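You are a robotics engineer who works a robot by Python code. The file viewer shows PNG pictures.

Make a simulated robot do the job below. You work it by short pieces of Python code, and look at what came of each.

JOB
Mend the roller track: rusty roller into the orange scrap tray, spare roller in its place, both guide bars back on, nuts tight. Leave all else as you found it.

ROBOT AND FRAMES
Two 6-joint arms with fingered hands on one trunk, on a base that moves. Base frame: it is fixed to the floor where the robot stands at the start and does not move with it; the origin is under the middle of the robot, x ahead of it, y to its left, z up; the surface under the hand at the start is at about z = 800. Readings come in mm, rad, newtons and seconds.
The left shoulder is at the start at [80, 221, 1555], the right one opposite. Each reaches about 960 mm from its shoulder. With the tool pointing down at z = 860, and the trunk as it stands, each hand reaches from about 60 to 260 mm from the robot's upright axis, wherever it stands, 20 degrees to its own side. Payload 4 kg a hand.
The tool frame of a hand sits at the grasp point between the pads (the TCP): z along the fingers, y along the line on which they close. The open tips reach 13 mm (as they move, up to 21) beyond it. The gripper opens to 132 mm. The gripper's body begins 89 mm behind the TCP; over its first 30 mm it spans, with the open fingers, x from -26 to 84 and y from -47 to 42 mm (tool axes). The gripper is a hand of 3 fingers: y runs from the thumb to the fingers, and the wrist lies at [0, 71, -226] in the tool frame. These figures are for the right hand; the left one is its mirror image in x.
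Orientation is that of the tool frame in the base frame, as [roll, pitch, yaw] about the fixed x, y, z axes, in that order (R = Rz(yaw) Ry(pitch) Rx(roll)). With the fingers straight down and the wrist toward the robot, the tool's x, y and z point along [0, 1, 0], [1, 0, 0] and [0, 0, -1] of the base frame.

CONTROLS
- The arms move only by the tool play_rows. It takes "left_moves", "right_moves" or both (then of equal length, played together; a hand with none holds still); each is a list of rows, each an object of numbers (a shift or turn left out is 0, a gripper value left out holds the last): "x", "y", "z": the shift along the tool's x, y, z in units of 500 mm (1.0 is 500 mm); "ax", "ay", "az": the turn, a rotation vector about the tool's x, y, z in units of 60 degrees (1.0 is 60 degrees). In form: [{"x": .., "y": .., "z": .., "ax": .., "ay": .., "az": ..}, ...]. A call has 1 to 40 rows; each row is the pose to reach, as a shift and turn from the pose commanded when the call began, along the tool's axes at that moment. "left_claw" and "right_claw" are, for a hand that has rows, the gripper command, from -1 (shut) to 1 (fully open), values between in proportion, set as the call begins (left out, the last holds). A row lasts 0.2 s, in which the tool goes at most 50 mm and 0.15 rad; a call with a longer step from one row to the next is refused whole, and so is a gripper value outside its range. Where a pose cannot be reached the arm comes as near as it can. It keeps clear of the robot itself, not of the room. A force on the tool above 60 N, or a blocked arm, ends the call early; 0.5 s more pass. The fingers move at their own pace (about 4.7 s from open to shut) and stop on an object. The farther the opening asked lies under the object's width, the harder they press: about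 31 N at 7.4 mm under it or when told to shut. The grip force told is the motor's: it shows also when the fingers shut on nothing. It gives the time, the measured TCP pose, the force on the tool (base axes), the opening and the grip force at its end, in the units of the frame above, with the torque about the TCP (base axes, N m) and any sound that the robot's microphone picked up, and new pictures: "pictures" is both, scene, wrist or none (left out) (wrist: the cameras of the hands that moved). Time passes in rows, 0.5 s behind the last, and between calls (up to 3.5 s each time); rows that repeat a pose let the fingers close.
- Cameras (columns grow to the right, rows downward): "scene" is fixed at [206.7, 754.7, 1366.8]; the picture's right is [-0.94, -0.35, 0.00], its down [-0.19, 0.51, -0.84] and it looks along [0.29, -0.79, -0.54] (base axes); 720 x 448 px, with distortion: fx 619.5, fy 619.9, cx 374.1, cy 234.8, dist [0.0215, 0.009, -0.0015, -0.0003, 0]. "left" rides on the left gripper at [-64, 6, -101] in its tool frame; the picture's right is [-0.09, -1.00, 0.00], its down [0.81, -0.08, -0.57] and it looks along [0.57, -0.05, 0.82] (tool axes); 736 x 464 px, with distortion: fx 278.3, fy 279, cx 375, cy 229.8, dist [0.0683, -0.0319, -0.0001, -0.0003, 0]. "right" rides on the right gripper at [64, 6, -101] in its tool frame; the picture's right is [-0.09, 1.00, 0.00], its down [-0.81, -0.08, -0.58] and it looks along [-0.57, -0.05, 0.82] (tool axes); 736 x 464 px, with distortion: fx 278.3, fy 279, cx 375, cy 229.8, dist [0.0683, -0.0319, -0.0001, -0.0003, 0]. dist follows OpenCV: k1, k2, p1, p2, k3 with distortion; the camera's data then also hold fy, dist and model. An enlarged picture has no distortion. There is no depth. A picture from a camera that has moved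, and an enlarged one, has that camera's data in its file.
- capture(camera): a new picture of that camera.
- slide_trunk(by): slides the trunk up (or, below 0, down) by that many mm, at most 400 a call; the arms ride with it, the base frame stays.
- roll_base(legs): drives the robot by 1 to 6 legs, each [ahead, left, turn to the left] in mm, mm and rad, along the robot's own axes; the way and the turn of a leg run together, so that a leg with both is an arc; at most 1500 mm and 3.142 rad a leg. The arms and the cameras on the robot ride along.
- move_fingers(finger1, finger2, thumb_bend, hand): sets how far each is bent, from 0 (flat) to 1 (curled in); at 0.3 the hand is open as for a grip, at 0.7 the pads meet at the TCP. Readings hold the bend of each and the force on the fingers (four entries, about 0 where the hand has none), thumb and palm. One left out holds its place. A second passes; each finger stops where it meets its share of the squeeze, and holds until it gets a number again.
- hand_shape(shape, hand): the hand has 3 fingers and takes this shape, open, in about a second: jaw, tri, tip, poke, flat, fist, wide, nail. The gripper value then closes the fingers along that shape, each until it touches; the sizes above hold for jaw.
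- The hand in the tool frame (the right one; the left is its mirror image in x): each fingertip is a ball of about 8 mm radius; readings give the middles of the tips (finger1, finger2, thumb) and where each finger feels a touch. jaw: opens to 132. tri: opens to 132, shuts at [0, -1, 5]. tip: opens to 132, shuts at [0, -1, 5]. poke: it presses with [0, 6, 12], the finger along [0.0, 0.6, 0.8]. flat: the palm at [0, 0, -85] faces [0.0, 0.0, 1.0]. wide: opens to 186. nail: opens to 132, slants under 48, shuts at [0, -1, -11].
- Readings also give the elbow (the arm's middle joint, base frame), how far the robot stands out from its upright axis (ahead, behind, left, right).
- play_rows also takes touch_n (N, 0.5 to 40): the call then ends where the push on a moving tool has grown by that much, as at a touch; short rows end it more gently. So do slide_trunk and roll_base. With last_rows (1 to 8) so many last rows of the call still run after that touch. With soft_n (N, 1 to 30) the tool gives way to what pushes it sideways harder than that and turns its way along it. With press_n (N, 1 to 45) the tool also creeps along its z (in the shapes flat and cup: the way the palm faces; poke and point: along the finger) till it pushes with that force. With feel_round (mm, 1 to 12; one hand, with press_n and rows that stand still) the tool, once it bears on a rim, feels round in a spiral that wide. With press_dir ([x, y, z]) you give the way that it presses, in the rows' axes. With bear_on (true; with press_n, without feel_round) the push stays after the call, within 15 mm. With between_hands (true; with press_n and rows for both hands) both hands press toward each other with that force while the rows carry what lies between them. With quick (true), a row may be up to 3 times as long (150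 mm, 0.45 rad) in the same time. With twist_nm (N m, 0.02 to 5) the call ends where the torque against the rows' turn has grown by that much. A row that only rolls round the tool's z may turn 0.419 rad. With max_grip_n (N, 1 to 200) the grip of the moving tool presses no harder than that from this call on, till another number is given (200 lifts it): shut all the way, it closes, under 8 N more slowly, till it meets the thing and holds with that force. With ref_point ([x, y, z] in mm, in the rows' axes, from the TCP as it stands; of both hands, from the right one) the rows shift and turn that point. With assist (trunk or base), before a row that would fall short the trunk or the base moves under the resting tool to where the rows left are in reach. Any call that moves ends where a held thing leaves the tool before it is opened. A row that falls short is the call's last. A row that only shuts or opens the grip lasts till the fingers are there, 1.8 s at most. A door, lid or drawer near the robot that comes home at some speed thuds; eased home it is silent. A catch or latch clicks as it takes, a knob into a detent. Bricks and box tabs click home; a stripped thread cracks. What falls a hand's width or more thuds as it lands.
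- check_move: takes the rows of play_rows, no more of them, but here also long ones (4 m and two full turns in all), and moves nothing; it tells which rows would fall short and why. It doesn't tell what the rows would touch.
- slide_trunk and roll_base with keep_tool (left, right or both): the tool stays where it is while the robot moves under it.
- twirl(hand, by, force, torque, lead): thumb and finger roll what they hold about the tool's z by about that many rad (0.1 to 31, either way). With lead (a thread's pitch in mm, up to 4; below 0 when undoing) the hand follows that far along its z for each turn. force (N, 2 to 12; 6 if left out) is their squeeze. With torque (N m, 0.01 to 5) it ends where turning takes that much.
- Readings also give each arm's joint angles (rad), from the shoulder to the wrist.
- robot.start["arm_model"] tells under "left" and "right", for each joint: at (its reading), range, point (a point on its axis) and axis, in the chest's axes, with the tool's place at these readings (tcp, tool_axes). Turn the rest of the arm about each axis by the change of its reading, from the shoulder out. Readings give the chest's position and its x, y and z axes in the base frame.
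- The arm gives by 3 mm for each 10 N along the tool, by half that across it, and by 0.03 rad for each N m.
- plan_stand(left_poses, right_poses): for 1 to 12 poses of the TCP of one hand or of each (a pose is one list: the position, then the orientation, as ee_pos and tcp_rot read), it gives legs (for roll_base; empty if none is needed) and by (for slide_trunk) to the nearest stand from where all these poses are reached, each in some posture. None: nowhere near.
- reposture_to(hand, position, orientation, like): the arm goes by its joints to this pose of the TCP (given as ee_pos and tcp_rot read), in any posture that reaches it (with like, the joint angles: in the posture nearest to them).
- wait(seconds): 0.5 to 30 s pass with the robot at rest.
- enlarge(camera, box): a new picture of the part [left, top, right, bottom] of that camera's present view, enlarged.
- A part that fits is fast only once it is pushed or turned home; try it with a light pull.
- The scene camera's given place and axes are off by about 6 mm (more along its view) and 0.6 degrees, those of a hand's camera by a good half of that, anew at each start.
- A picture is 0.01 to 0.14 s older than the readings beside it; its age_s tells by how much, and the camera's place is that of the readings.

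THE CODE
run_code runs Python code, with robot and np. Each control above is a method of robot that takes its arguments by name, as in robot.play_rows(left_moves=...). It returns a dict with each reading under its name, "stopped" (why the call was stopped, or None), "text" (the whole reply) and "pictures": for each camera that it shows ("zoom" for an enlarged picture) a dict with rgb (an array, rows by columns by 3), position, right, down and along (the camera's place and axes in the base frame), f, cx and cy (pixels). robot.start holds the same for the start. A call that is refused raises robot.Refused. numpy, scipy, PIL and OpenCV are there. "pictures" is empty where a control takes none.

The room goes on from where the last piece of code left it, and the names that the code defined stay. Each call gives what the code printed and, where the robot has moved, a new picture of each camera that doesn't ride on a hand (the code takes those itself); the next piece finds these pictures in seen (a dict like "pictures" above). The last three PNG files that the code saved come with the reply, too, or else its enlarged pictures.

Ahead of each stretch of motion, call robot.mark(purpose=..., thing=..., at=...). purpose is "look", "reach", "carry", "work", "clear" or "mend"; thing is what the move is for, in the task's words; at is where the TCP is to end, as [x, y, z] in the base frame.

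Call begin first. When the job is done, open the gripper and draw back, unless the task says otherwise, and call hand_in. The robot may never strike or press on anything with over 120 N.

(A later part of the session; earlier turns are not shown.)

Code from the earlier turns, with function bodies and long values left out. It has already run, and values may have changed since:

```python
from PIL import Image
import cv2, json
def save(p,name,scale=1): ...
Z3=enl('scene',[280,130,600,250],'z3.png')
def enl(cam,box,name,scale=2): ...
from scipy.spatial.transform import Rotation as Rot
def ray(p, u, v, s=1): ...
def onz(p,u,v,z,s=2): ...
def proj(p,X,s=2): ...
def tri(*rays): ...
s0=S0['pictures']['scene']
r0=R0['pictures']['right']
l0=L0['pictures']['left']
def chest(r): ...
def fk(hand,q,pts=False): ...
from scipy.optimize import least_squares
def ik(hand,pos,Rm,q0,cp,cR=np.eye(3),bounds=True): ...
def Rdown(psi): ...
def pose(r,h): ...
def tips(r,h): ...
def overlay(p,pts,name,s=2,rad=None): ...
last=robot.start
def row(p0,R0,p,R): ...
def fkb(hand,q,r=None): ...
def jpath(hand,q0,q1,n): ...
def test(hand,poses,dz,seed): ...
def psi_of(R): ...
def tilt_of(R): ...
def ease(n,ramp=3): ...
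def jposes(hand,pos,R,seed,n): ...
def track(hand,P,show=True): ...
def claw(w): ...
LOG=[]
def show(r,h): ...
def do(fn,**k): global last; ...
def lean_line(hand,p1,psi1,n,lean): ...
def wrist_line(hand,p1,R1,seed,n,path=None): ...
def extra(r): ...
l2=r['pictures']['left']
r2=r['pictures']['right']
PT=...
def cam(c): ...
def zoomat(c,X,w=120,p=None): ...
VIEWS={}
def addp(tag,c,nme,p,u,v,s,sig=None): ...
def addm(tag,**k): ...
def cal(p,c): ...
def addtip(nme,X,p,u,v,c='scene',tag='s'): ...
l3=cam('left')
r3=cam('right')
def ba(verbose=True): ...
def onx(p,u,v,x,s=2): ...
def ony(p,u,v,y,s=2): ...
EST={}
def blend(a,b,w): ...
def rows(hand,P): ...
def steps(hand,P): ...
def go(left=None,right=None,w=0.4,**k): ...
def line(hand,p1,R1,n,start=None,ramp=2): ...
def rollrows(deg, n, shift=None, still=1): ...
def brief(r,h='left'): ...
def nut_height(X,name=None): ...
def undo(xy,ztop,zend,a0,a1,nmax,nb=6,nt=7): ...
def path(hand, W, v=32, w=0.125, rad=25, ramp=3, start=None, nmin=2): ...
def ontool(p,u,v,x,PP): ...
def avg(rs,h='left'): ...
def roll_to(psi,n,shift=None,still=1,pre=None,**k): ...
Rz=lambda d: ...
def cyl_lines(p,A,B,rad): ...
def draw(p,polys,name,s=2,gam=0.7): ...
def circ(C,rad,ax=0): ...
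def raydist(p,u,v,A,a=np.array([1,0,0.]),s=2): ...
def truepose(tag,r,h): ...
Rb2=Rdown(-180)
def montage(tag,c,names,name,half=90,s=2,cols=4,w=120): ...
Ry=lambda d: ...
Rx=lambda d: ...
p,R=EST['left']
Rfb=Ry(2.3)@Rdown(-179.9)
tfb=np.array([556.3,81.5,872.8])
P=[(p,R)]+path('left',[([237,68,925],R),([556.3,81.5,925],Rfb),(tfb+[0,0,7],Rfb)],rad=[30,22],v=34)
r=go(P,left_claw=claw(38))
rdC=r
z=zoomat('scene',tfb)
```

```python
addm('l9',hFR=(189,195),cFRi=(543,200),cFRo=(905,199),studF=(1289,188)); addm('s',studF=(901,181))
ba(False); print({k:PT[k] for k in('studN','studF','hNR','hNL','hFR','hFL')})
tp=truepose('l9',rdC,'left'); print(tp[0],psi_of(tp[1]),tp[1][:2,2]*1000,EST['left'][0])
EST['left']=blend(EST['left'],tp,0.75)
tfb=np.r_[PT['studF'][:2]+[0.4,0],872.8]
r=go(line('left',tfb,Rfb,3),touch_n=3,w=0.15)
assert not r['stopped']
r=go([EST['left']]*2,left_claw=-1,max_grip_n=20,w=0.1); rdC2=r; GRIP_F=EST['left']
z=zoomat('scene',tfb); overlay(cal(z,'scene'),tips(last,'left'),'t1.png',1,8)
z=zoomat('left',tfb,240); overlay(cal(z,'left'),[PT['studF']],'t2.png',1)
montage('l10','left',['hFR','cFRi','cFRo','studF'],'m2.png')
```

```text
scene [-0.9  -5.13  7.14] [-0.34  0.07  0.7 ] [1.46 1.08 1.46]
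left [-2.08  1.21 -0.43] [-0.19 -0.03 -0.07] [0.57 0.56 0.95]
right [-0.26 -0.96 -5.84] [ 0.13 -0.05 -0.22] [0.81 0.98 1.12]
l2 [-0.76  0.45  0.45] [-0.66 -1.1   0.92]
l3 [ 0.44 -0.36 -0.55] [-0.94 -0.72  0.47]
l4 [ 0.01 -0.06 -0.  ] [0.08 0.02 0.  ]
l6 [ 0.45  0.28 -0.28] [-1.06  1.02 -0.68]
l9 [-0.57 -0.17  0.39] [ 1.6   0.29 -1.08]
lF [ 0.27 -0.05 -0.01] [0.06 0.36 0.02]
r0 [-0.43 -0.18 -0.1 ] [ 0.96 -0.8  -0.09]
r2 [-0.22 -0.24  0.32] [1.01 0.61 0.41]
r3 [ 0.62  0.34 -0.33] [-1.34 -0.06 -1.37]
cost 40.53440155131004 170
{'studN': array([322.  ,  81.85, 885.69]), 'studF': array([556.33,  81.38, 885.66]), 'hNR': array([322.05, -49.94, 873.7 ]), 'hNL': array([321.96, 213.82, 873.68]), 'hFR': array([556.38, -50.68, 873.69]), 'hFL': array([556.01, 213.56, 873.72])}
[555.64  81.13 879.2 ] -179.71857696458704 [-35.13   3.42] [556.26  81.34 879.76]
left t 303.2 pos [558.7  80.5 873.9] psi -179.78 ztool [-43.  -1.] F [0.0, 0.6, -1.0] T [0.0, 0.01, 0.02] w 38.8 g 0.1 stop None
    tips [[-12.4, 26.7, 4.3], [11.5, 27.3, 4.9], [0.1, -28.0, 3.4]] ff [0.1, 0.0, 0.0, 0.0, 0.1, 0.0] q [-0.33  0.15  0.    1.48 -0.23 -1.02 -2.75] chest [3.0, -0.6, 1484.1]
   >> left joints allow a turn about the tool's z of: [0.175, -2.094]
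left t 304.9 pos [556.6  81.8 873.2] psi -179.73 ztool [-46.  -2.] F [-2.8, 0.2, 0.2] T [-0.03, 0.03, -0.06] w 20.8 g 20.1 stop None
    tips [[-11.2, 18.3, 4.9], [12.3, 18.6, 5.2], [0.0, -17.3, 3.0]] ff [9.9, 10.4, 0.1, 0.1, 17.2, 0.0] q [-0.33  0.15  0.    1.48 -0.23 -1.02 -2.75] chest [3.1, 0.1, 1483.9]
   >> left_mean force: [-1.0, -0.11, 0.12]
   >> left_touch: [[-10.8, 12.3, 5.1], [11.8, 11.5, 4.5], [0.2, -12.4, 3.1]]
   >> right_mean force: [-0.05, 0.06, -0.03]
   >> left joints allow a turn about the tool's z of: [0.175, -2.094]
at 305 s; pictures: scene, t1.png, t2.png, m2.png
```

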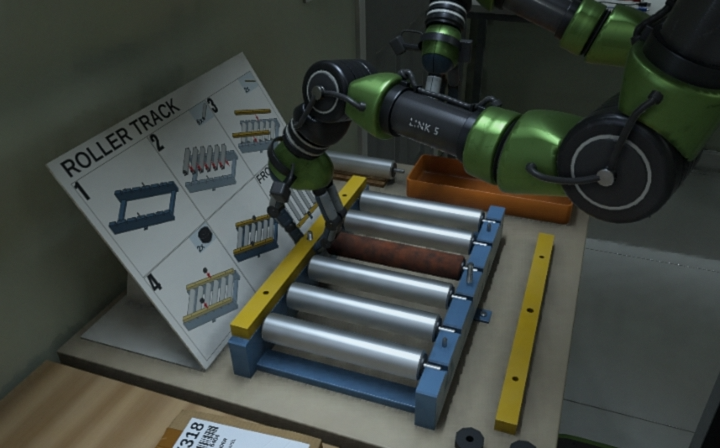

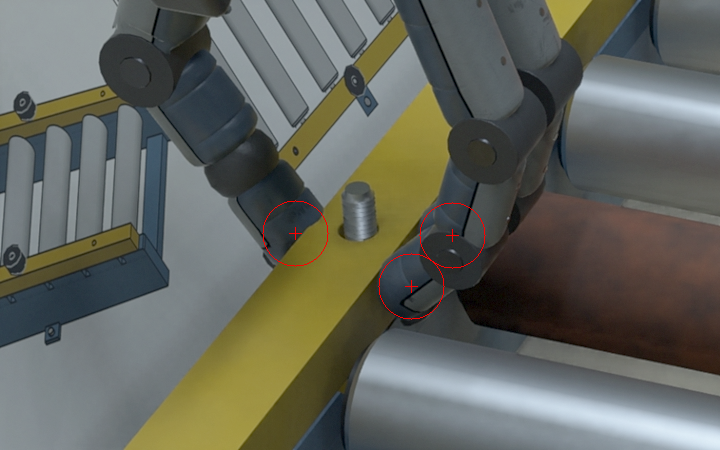

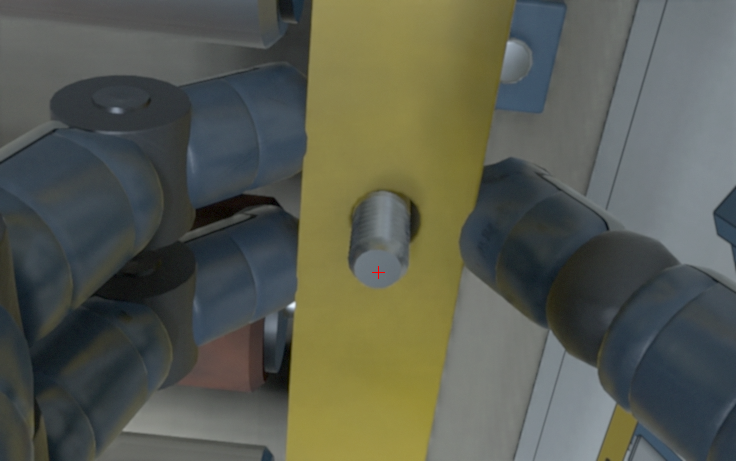

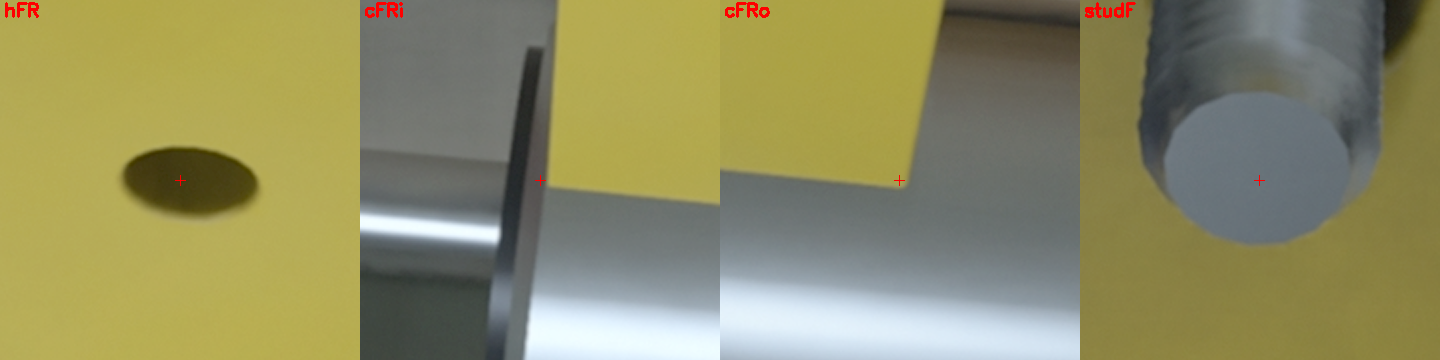

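```python
robot.mark(purpose='carry',thing='far guide bar',at=[525,305,950])
p,R=EST['left']
r=go([(p+[-0.7,0,d],R) for d in (3,8,13,18,23,28,33,37)],touch_n=12,w=0.15); rdC3=r; LIFT_F=EST['left']
for k in ('hFR','cFRi','cFRo','hFL','cFLi','cFLo'): PT['_'+k]=PT[k]+[0,0,37]
PT['_mid']=np.r_[PT['studF'][:2],873.7+37]
montage('s11','scene',['_hFR','_mid','_hFL','_cFRi','_cFRo','_cFLi','_cFLo'],'m1.png')
montage('l11','left',['_hFR','_cFRi','_cFRo','_mid'],'m2.png')
cr0=cal(r0,'right'); cr2=cal(r2,'right'); c3=cal(Z3,'scene'); cl2=cal(l2,'left'); cl3=cal(l3,'left'); cr3=cal(r3,'right')
print('box corner',tri(ray(cal(l0,'left'),1230,307,2),ray(cal(s0,'scene'),617,888,2)))
print('spare far end',onz(cl2,915,770,827),onz(cl3,938,853,827))
polys=[np.array([[214,-203,839],[498,-203,839],[498,-299,839],[214,-299,839],[214,-203,839.]])]
polys=[np.vstack([np.linspace(a,b,15) for a,b in zip(P,P[1:])]) for P in polys]
draw(cr3,polys,'t1.png'); TR=polys
```

```text
left t 307.1 pos [557.4  80.  911.1] psi -179.78 ztool [-41.  -1.] F [0.5, -0.2, -1.3] T [-0.01, 0.02, 0.0] w 21.2 g 19.8 stop None
    tips [[-11.2, 18.3, 4.9], [12.3, 18.6, 5.2], [-0.2, -17.5, 3.1]] ff [9.4, 9.5, 0.0, 0.1, 18.7, 0.0] q [-0.33  0.15  0.    1.59 -0.22 -1.12 -2.78] chest [2.8, -1.2, 1484.2]
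   >> left_touch: [[-11.9, 11.8, 5.0], [11.9, 12.6, 5.7], [0.3, -12.0, 1.9]]
   >> left joints allow a turn about the tool's z of: [0.175, -1.745]
box corner (array([414.38, 391.94, 854.47]), [0.7, 0.7])
spare far end [ 752.63 -245.17  827.  ] [ 756.06 -247.7   827.  ]
at 307 s; pictures: scene, m1.png, m2.png, t1.png
```

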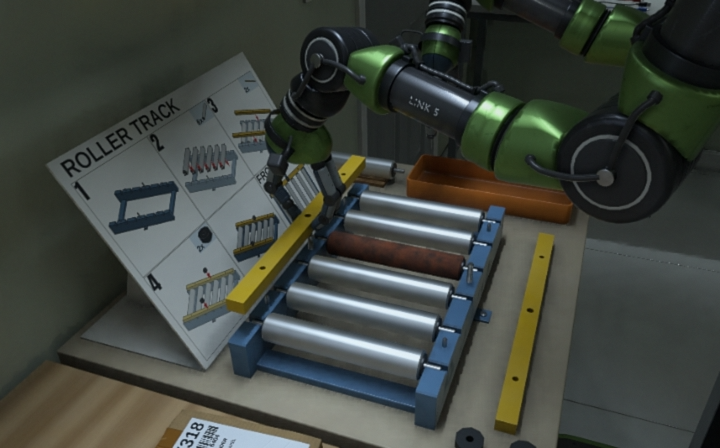

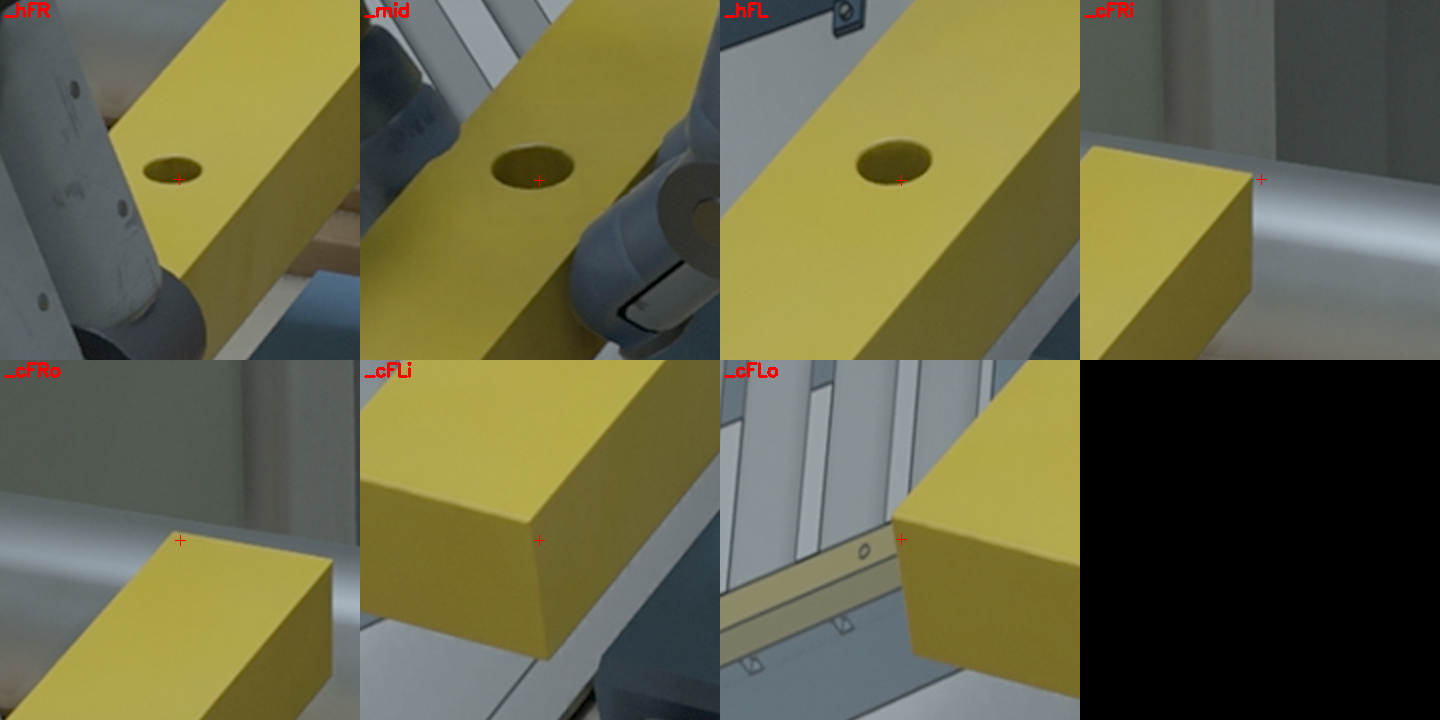

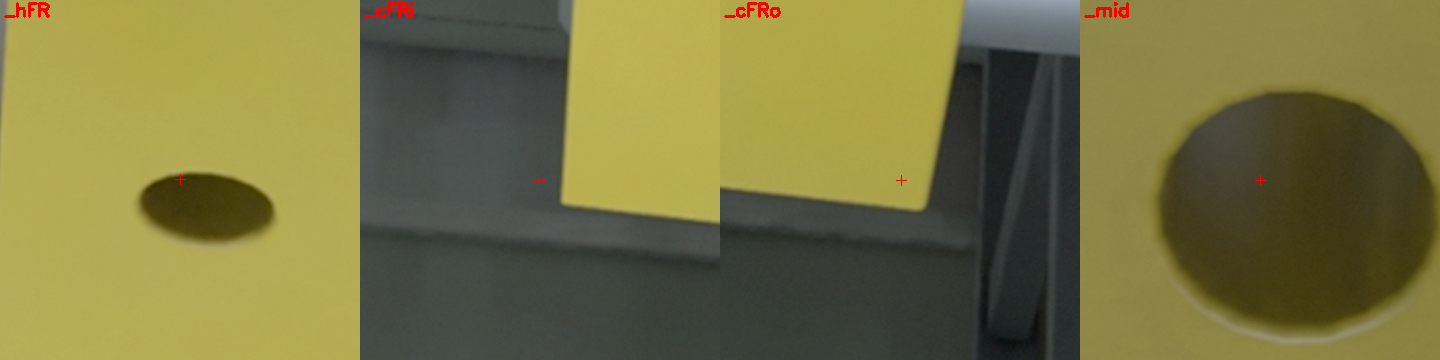

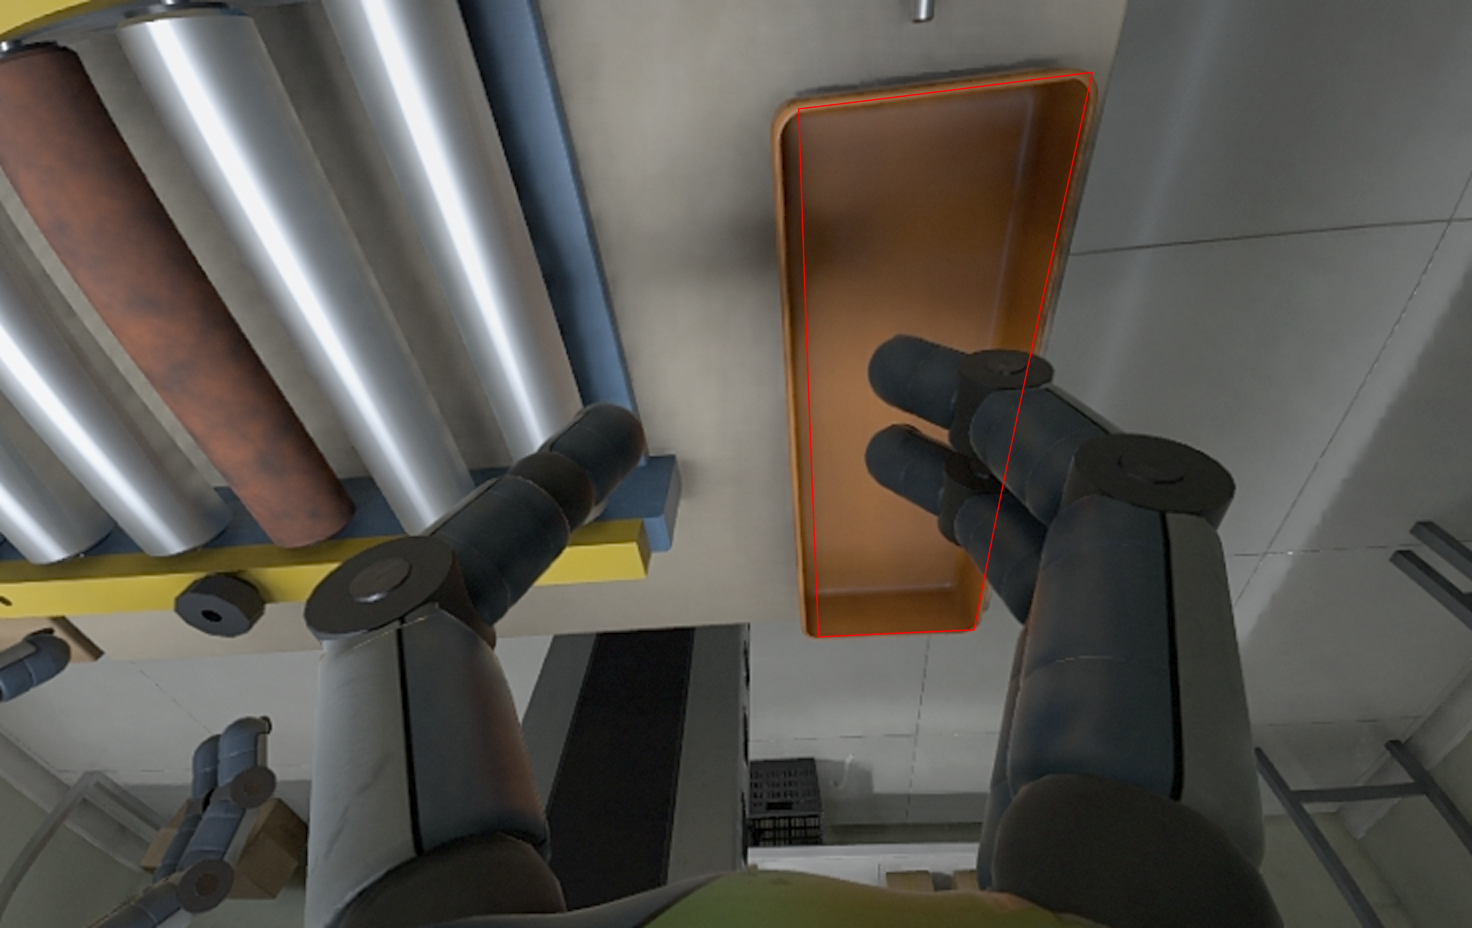

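```python
def pixray(tag,nme,u,v):
    c,z,u0,v0,s,ox,oy=VIEWS[tag,nme]
    return ray(cal(z,c),(u-ox-(s-1)/2)/s+u0,(v-oy-(s-1)/2)/s+v0,1)
BAR={'_hR':[0,-132,0],'_mid':[0,0,0],'_hL':[0,132,0],'_cR-':[-11.9,-200,0],'_cR+':[11.9,-200,0],'_cL-':[-11.9,200,0],'_cL+':[11.9,200,0],'_bL-':[-11.9,200,-17.7],'_bL+':[11.9,200,-17.7]}
def fitbar(sc,hc,r,x0,hand='left'):
    # sc/hc: {model point: ray}; fits the bar pose and a correction of the hand pose
    p,R=pose(r,hand)
    def res(x):
        Rb=Rot.from_rotvec(x[3:6]).as_matrix(); Q=Rot.from_rotvec(x[9:12]).as_matrix(); out=[]
        for n,(o,d) in sc.items():
            X=x[:3]+Rb@BAR[n]-o; out+=list((X/np.linalg.norm(X)-d)/0.0002)
        for n,(o,d) in hc.items():
            X=x[:3]+Rb@BAR[n]-(p+x[6:9]+Q@(o-p)); out+=list((X/np.linalg.norm(X)-Q@d)/0.0008)
        return np.r_[out,x[6:9]/0.8,x[9:12]/0.003]
    s=least_squares(res,np.r_[x0,np.zeros(9)],x_scale='jac'); sd=np.sqrt(np.diag(np.linalg.pinv(s.jac.T@s.jac)))
    print('bar top centre',s.x[:3],'+-',sd[:3],'rot deg',np.degrees(s.x[3:6]),'+-',np.degrees(sd[3:6]),'hand corr',s.x[6:9],s.x[9:]*1000,'cost',round(2*s.cost,1))
    return (s.x[:3],Rot.from_rotvec(s.x[3:6]).as_matrix()),(p+s.x[6:9],Rot.from_rotvec(s.x[9:]).as_matrix()@R)
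sc={'_hR':pixray('s11','_hFR',172,169),'_mid':pixray('s11','_mid',532,167),'_hL':pixray('s11','_hFL',894,162),'_cR-':pixray('s11','_cFRi',1252,173),'_cR+':pixray('s11','_cFRo',173,532),'_cL-':pixray('s11','_cFLi',530,521),'_cL+':pixray('s11','_cFLo',893,515),'_bL-':pixray('s11','_cFLi',549,660),'_bL+':pixray('s11','_cFLo',914,653)}
hc={'_hR':pixray('l11','_hFR',206,208),'_cR-':pixray('l11','_cFRi',561,204),'_cR+':pixray('l11','_cFRo',926,211),'_mid':pixray('l11','_mid',1298,213)}
BF,HF=fitbar(sc,hc,rdC3,PT['_mid'])
Rh=Rz(24)@LIFT_F[1]; Rr=Rdown(-90); tr=np.array([439,48.7,852.3])
PLh=line('left',[525,305,950],Rh,11,ramp=3); track('left',PLh)
PRr=path('right',[([439,48.7,925],Rr),([439,48.7,890],Rr)],rad=25,nmin=11,v=34); track('right',PRr); print(len(PRr))
robot.mark(purpose='reach',thing='rusty roller',at=tr.tolist())
r=go(PLh,PRr,right_claw=claw(42),pictures='wrist'); rdD=r
rD=r['pictures']['right']; polys=[]
for k in range(-2,4): polys+=cyl_lines(cal(rD,'right'),[341,48.7+66*k,849.6],[537,48.7+66*k,849.6],18)
draw(cal(rD,'right'),polys,'r1.png')
PT['pNR'][2]=PT['pNL'][2]=869
montage('r12','right',['pNR','pNL','studN','slotN'],'m2.png')
z=zoomat('scene',[439,49,885]); overlay(cal(z,'scene'),tips(last,'right'),'t1.png',2,8); ZD=z
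```

```text
bar top centre [557.65  80.23 911.54] +- [0.4  0.71 0.53] rot deg [ 0.14 -1.25  0.14] +- [0.06 0.3  0.04] hand corr [-0.08 -0.7  -0.37] [2.82 0.   0.46] cost 8.6
left min [-0.31  0.05  0.    1.59 -0.21 -1.24 -2.87  0.  ] max [ 0.16  0.15  0.    1.82 -0.17 -1.12 -2.79  0.  ] maxstep 0.059923568031415575
right min [-0.51 -0.03  0.    1.6   0.61 -1.87  1.74  0.  ] max [ 0.07  0.08  0.    1.92  0.74 -1.35  2.08  0.  ] maxstep 0.08474705756473827
11
left t 310.7 pos [527.  304.3 950. ] psi -156.08 ztool [-41. -23.] F [0.8, -0.1, -0.8] T [0.01, -0.01, -0.01] w 20.6 g 19.7 stop None
    tips [[-11.2, 18.3, 4.9], [12.3, 18.6, 5.2], [-0.2, -17.5, 3.1]] ff [9.3, 9.5, 0.0, 0.1, 18.8, 0.0] q [ 0.15  0.05  0.    1.83 -0.17 -1.25 -2.87] chest [3.8, 0.8, 1484.5]
right t 310.7 pos [437.4  47.6 890.7] psi -90.17 ztool [-2. -4.] F [-0.4, 0.3, -0.1] T [0.03, 0.01, -0.02] w 41.4 g 0.0 stop None
    tips [[11.7, 28.7, 5.0], [-11.7, 29.8, 4.8], [0.0, -29.5, 4.2]] ff [0.0, 0.0, 0.0, 0.0, 0.0, 0.0] q [-0.51  0.07  0.    1.62  0.61 -1.35  2.05] chest [3.8, 0.8, 1484.5]
   >> left_touch: [[-12.2, 12.0, 5.1], [11.9, 10.8, 5.1], [0.2, -12.1, 3.5]]
   >> left joints allow a turn about the tool's z of: [0.0, -1.571]
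   >> right joints allow a turn about the tool's z of: [0.698, -1.047]
at 311 s; pictures: scene, r1.png, m2.png, t1.png
```

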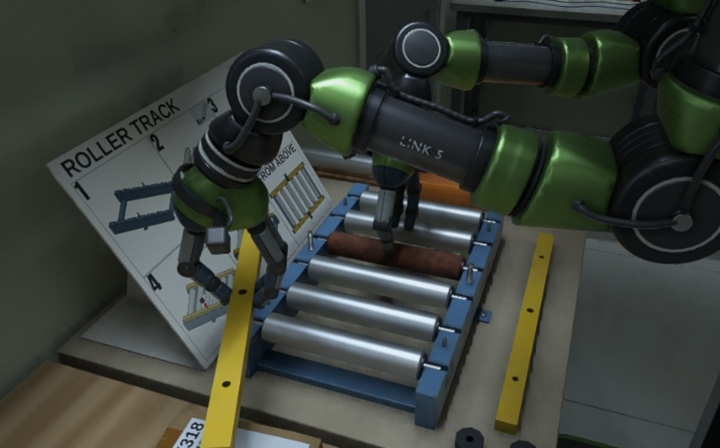

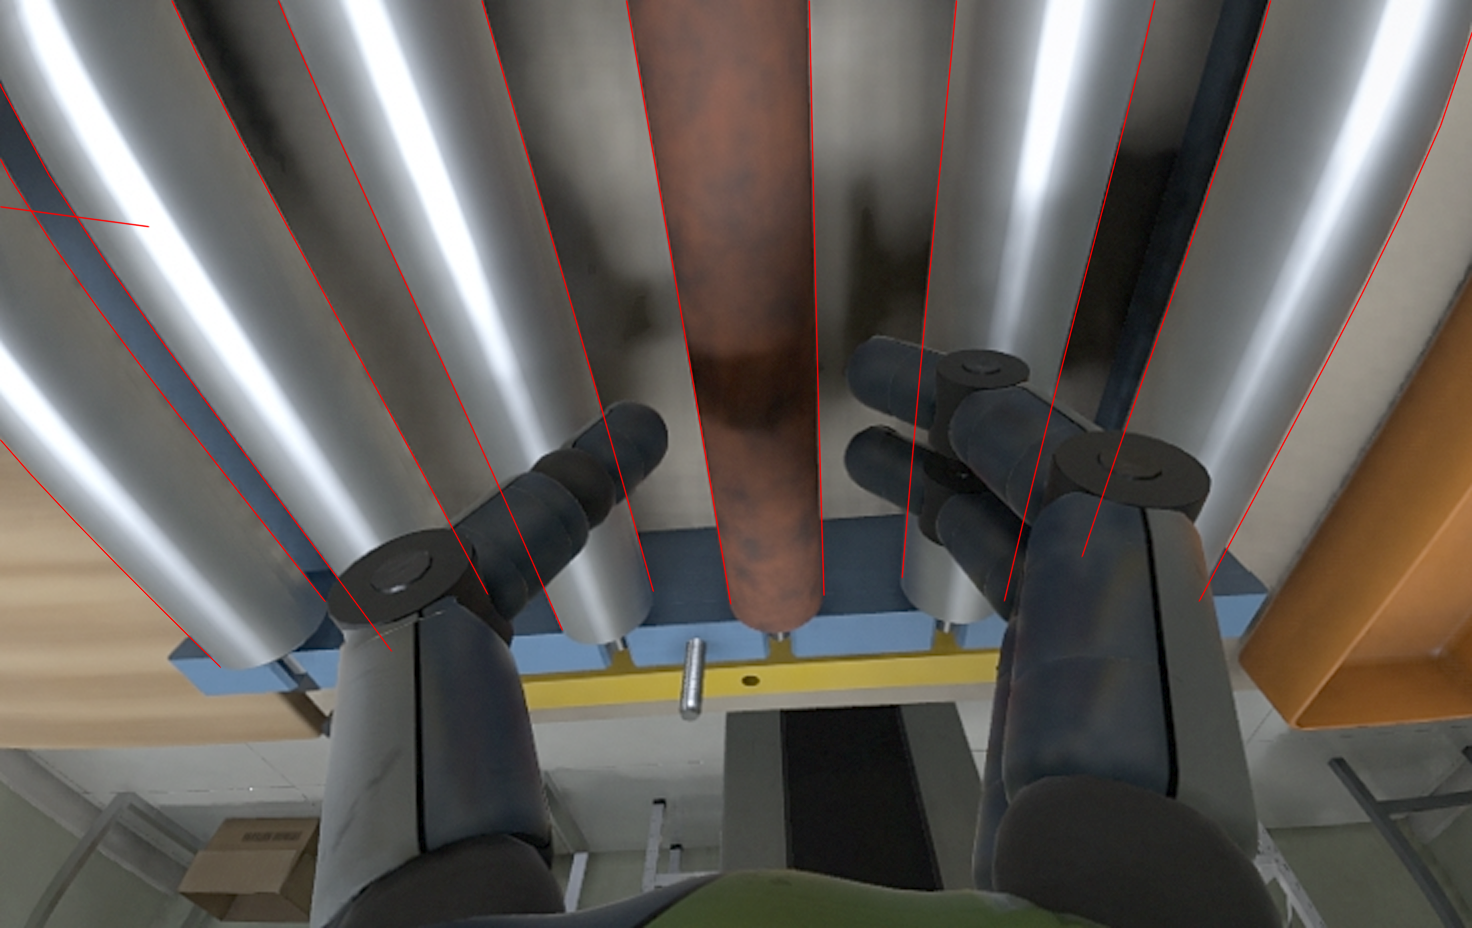

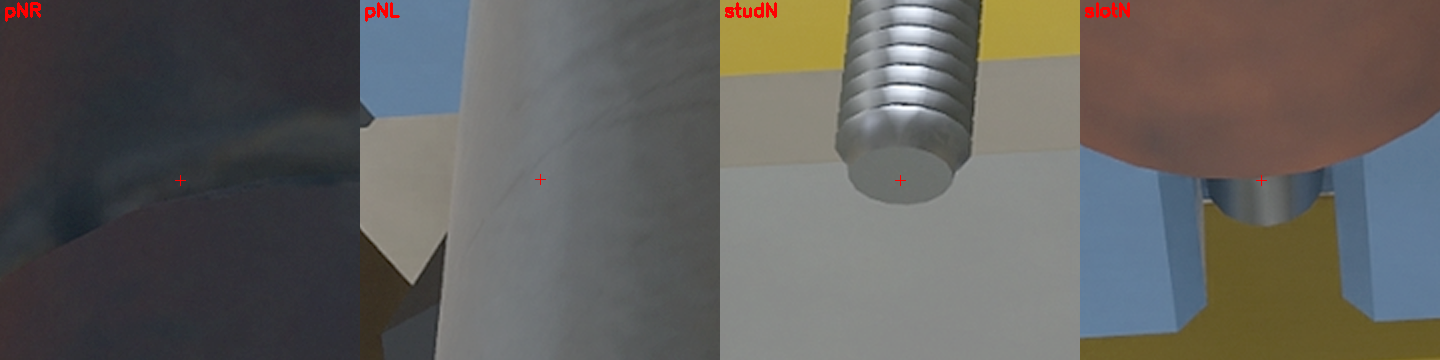

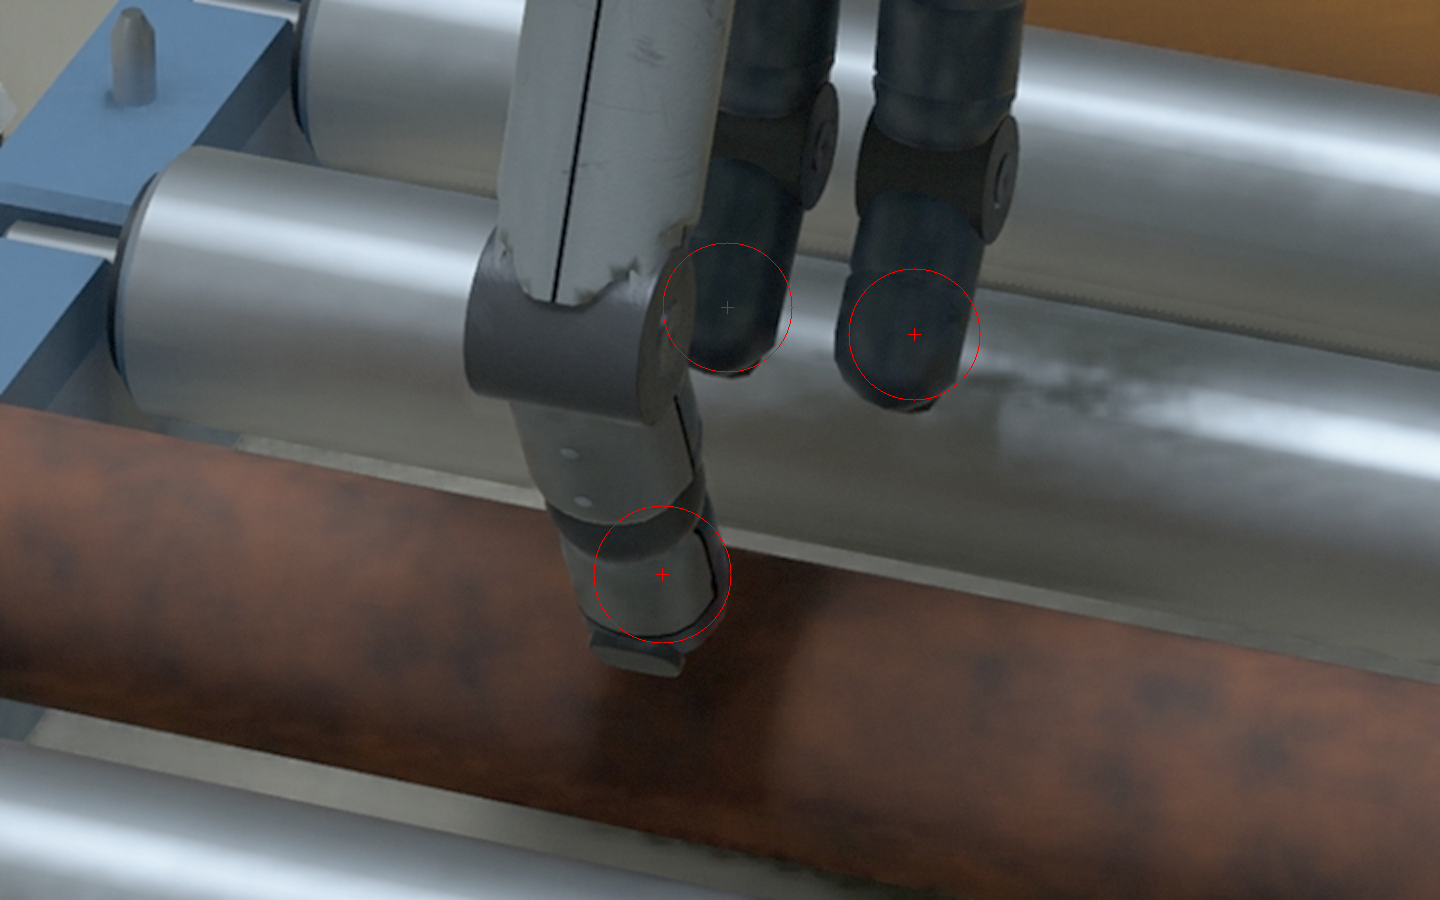

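```python
addm('r12',studN=(900,175))
EST['right']=(np.array([438.7,47.8,890.1]),blend(EST['right'],pose(rdD,'right'),0.4)[1])
P=[(np.array([439,48.7,z]),Rr) for z in (885,880,875,870,865,860.5,857,854.3,852.8)]
r=go(None,P,touch_n=4,w=0.2)
z=zoomat('right',tr,300); overlay(cal(z,'right'),[],'t1.png',1)
if not r['stopped']:
    r=go(None,[EST['right']]*2,right_claw=-1,max_grip_n=20,w=0.15); GRIP_R=EST['right']; rdD2=r
    z=zoomat('right',tr,300); overlay(cal(z,'right'),[],'t2.png',1); ZR=z; rD2=cam('right')
```

```text
right t 312.9 pos [438.6  50.1 852.4] psi -90.17 ztool [-2. -4.] F [0.7, 0.0, -0.4] T [0.03, 0.01, 0.03] w 41.4 g 0.0 stop None
    tips [[11.7, 28.7, 5.0], [-11.7, 29.8, 4.8], [0.0, -29.5, 4.2]] ff [0.1, 0.1, 0.0, 0.1, 0.0, 0.1] q [-0.51  0.07  0.    1.51  0.62 -1.26  1.99] chest [3.8, 0.9, 1484.5]
   >> left_touch: [[-11.6, 12.0, 4.9], [12.9, 12.1, 5.2], [0.3, -12.4, 2.4]]
   >> right joints allow a turn about the tool's z of: [0.698, -1.396]
right t 315.1 pos [439.   49.8 851.9] psi -90.17 ztool [-2. -4.] F [0.6, 0.3, 0.3] T [0.0, 0.03, 0.01] w 32.5 g 20.0 stop None
    tips [[12.3, 24.7, 5.1], [-12.0, 24.5, 4.7], [0.2, -21.9, 2.6]] ff [8.8, 9.7, 0.0, 0.1, 19.2, 0.0] q [-0.51  0.07  0.    1.51  0.63 -1.26  1.99] chest [4.0, 1.2, 1484.5]
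   >> left_mean force: [0.04, -0.11, -1.47]
   >> left_touch: [[-11.0, 11.9, 5.0], [11.9, 11.7, 5.3], [0.4, -12.2, 4.3]]
   >> right_mean force: [-0.16, 0.27, 0.14]
   >> right_touch: [[10.7, 19.2, 3.9], [-12.5, 18.8, 3.9], [0.6, -16.0, 1.7]]
   >> right joints allow a turn about the tool's z of: [0.698, -1.396]
at 315 s; pictures: scene, t1.png, t2.png
```

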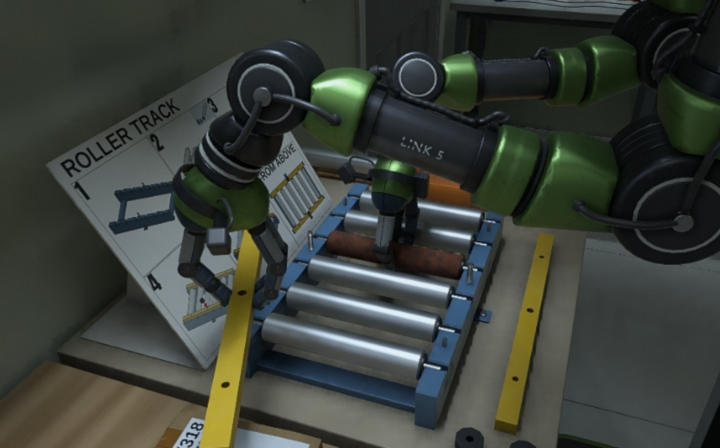

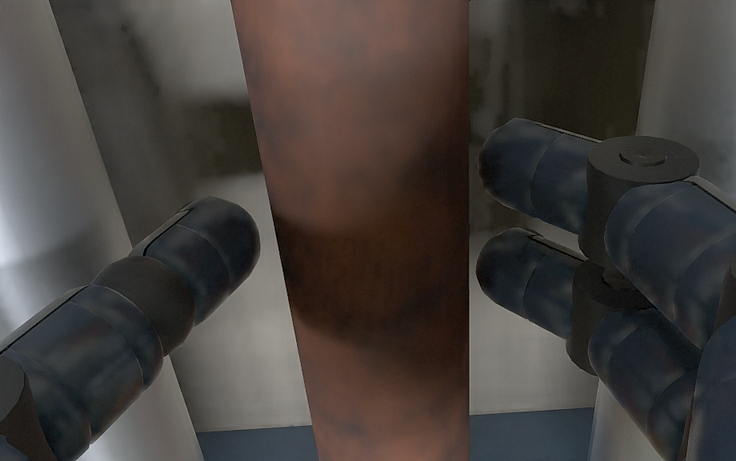

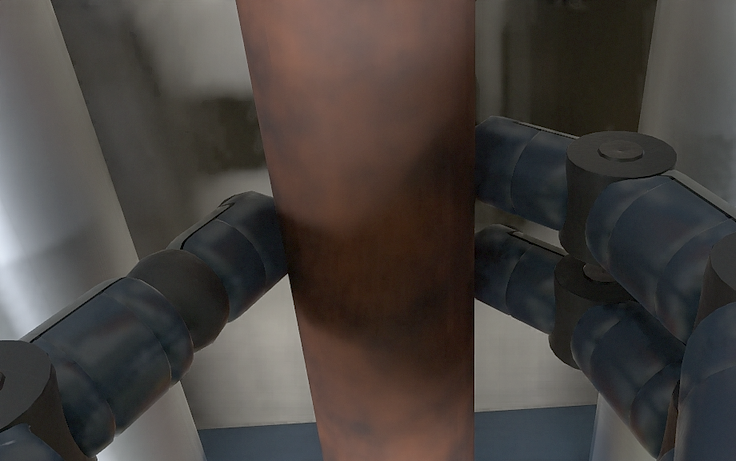

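```python
robot.mark(purpose='carry',thing='rusty roller',at=[356.5,-247.5,824])
p,R=EST['right']
r=go(None,[(p+[0,0,d],R) for d in (3,8,13)],touch_n=14,w=0.15)
assert not r['stopped']
P=path('right',[(np.r_[p[:2],908],R),([400,-140,908],Rr),([356.5,-247.5,895],Rr),([356.5,-247.5,858],Rr)],rad=[22,40,22],v=30); track('right',P); print([x[0].round().tolist() for x in P])
r=go(None,P,pictures='wrist'); rE=r['pictures']['right']
TRi=[np.array([[216,-197.5,839],[497,-197.5,839],[497,-299.5,839],[216,-299.5,839],[216,-197.5,839.]])]
TRi=[np.vstack([np.linspace(a,b,15) for a,b in zip(P,P[1:])]) for P in TRi]
TRi=[x[x[:,0]<450] for x in TRi]
draw(cal(rE,'right'),TRi,'r1.png')
```

```text
right t 317.0 pos [438.6  49.3 865.5] psi -90.17 ztool [-2. -4.] F [0.0, -0.4, -3.5] T [-0.01, 0.05, -0.01] w 32.2 g 20.4 stop None
    tips [[12.3, 24.7, 5.1], [-12.0, 24.5, 4.7], [0.2, -21.9, 2.6]] ff [9.2, 9.2, 0.0, 0.1, 18.4, 0.0] q [-0.51  0.07  0.    1.55  0.62 -1.29  2.01] chest [4.1, 0.9, 1484.5]
   >> left_touch: [[-11.4, 10.7, 4.4], [12.0, 11.0, 5.0], [-0.4, -13.8, 3.9]]
   >> right_touch: [[12.1, 19.4, 4.6], [-11.4, 18.1, 3.5], [-0.2, -15.9, 1.5]]
   >> right joints allow a turn about the tool's z of: [0.698, -1.222]
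right min [-0.51 -0.23  0.    1.55  0.61 -1.86  1.33  0.  ] max [ 0.34  0.08  0.    1.94  0.71 -1.3   2.05  0.  ] maxstep 0.09192617370717698
[[439.0, 49.0, 872.0], [439.0, 49.0, 888.0], [436.0, 36.0, 907.0], [431.0, 9.0, 908.0], [425.0, -18.0, 908.0], [419.0, -46.0, 908.0], [414.0, -73.0, 908.0], [408.0, -100.0, 908.0], [402.0, -127.0, 907.0], [394.0, -154.0, 906.0], [384.0, -180.0, 903.0], [373.0, -206.0, 900.0], [363.0, -231.0, 897.0], [357.0, -247.0, 880.0], [356.0, -248.0, 865.0], [356.0, -248.0, 858.0]]
right t 320.7 pos [ 358.  -247.   857.7] psi -89.60 ztool [-1.  2.] F [-0.8, 0.5, -2.8] T [0.0, 0.03, -0.03] w 31.5 g 19.8 stop None
    tips [[11.8, 24.2, 5.1], [-11.5, 23.4, 4.7], [-0.5, -23.4, 3.4]] ff [9.2, 9.1, 0.0, 0.0, 18.1, 0.1] q [ 0.34 -0.23  0.    1.84  0.68 -1.81  1.32] chest [2.4, 0.4, 1483.3]
   >> left_touch: [[-10.9, 11.0, 5.0], [11.9, 10.1, 5.5], [-0.7, -13.4, 4.2]]
   >> right_touch: [[12.1, 19.5, 3.6], [-12.1, 18.4, 3.8], [0.0, -17.4, 2.9]]
   >> right joints allow a turn about the tool's z of: [1.571, -0.349]
at 321 s; pictures: scene, r1.png
```

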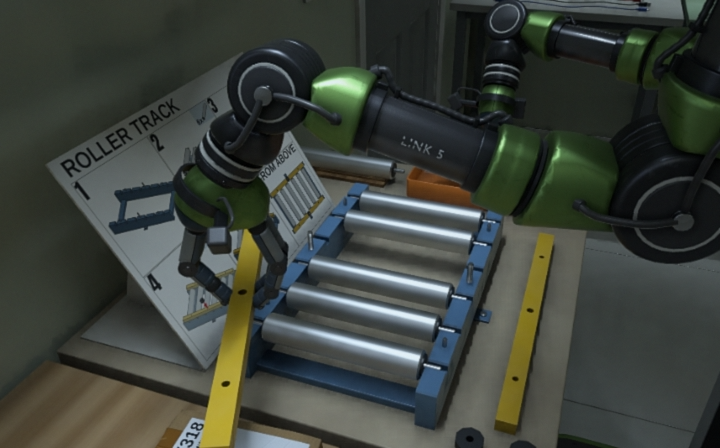

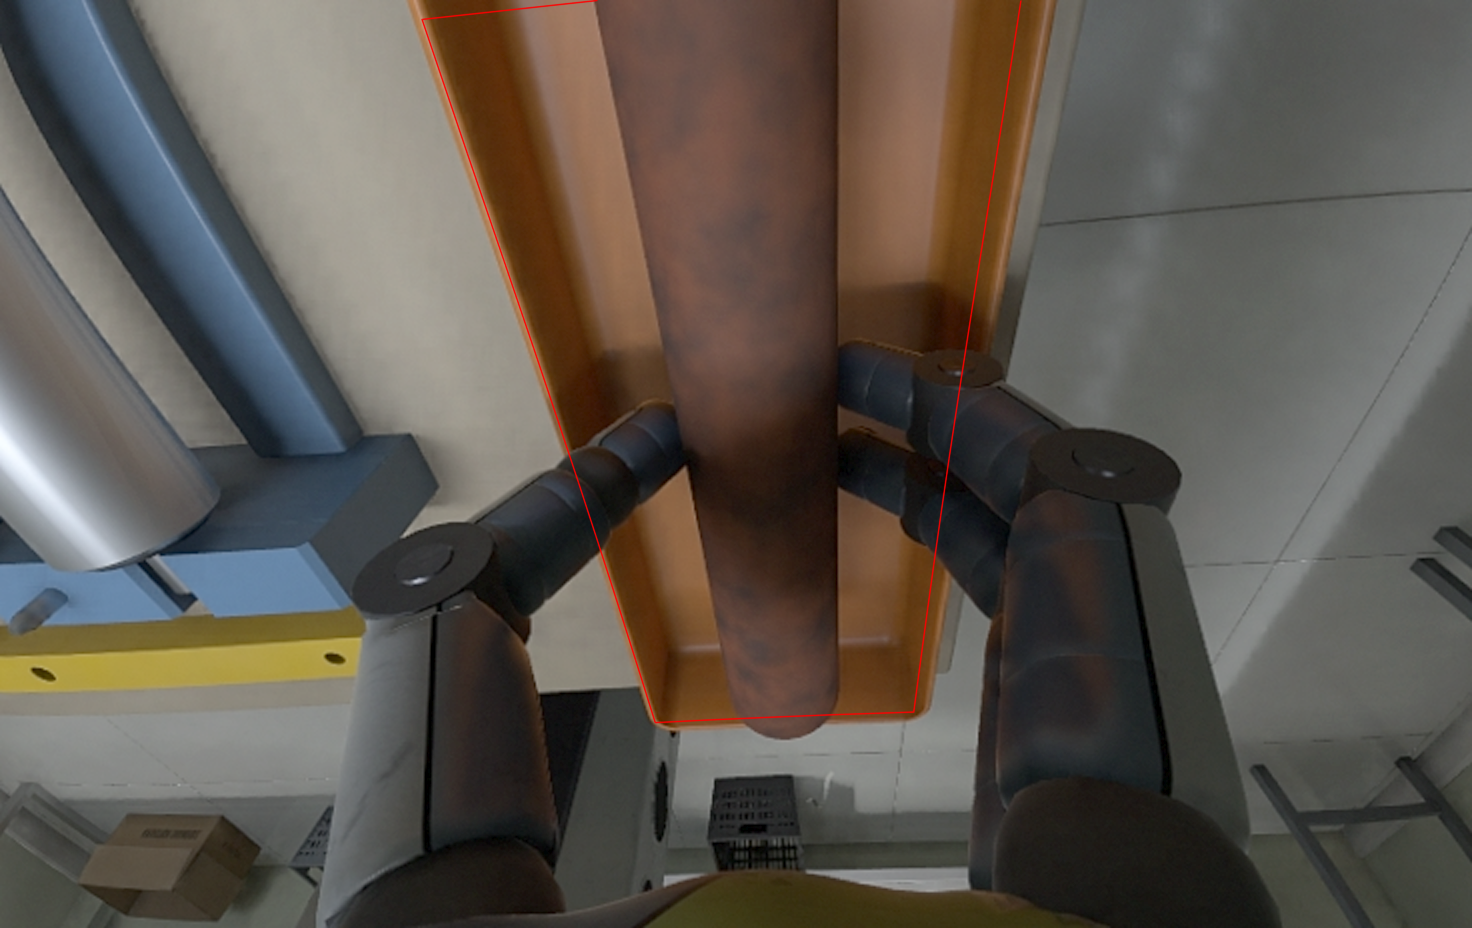

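```python
P=[(np.array([356,y,z]),Rr) for y,z in zip((-248,-249,-249.5)+(-249.5,)*9,(853,848,843,838,833,829.5,827,825,823.5,822,820.5,819))]
r=go(None,P,touch_n=3.5,pictures='wrist'); save(r['pictures']['right'],'r1.png',1)
```

```text
right t 323.4 pos [ 357.4 -251.   824.8] psi -90.17 ztool [-4.  3.] F [0.5, -0.8, -0.5] T [0.03, 0.0, 0.01] w 31.5 g 19.9 stop stopped in row 11 (right hand): the force on the tool changed by as much as was asked; the commanded pose now lies on the row's line, as far along as the tool got
    tips [[11.8, 24.2, 5.1], [-11.5, 23.4, 4.7], [-0.2, -23.1, 4.0]] ff [9.4, 9.1, 0.0, 0.1, 18.0, 0.0] q [ 0.35 -0.23  0.    1.73  0.66 -1.74  1.26] chest [2.4, 0.5, 1483.3]
   >> left_touch: [[-11.3, 12.4, 4.5], [12.2, 12.4, 5.2], [-0.3, -12.3, 3.0]]
   >> right_touch: [[11.9, 19.4, 4.0], [-12.4, 18.6, 4.8], [-0.4, -16.6, 3.1]]
   >> right joints allow a turn about the tool's z of: [1.571, -0.524]
   >> stopped in row 11 (right hand): the force on the tool changed by as much as was asked; the commanded pose now lies on the row's line, as far along as the tool got
at 323 s; pictures: scene, r1.png
```

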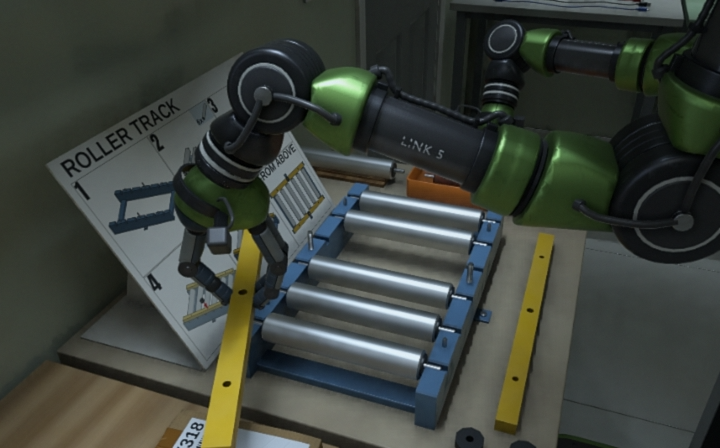

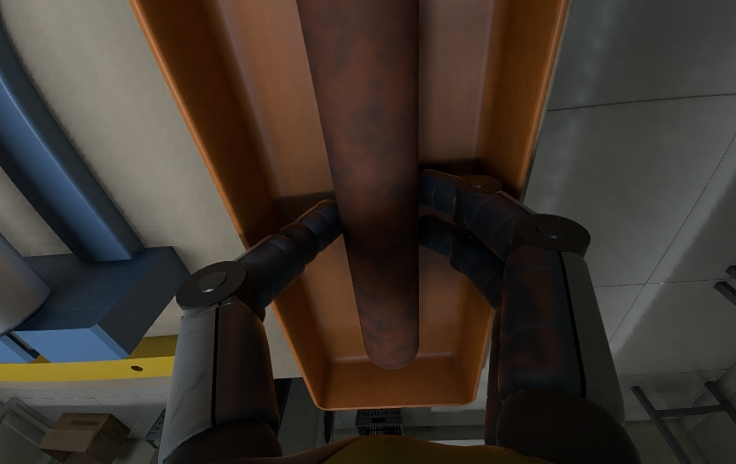

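```python
EST['right']=(np.array([356.8,-250.3,824.3]),avg(LOG[-2:],'right')[1]); p,R=EST['right']
ts=np.array([639.5,-247,829.8])
robot.mark(purpose='reach',thing='spare roller',at=ts.tolist())
P=[(p,R)]+path('right',[(np.r_[p[:2],888],R),([639.5,-247,888],Rr),([639.5,-247,868],Rr)],rad=[25,18],v=32); track('right',P)
r=go(None,P,right_claw=claw(42),pictures='wrist'); rS=r['pictures']['right']; rdS=r
c=cal(rS,'right'); draw(c,cyl_lines(c,[541,-247,827],[738,-247,827],18)+[circ([541,-247,827],18)],'r1.png')
z=zoomat('scene',[600,-247,827]); c=cal(z,'scene'); draw(c,cyl_lines(c,[541,-247,827],[738,-247,827],18)+[circ([541,-247,827],18),circ([518,-247,827],3.5)],'t1.png'); ZSp=z
```

```text
right min [ 0.17 -0.22  0.    0.79  0.66 -1.87  1.26  0.  ] max [ 0.34  0.59  0.    1.88  0.7  -1.54  1.46  0.  ] maxstep 0.15743292370812134
right t 327.5 pos [ 639.1 -247.7  868.3] psi -90.06 ztool [1. 4.] F [0.9, 1.3, -0.1] T [-0.03, -0.02, -0.01] w 42.3 g 0.0 stop None
    tips [[12.4, 28.9, 5.1], [-11.4, 28.7, 5.3], [-0.9, -29.5, 3.7]] ff [0.0, 0.0, 0.0, 0.0, 0.0, 0.0] q [ 0.17  0.56  0.    0.85  0.69 -1.56  1.33] chest [4.5, -1.1, 1484.1]
   >> left_touch: [[-11.8, 12.0, 4.9], [11.5, 11.6, 6.0], [-0.1, -11.9, 3.0]]
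   >> right joints allow a turn about the tool's z of: [1.396, -0.698]
at 328 s; pictures: scene, r1.png, t1.png
```

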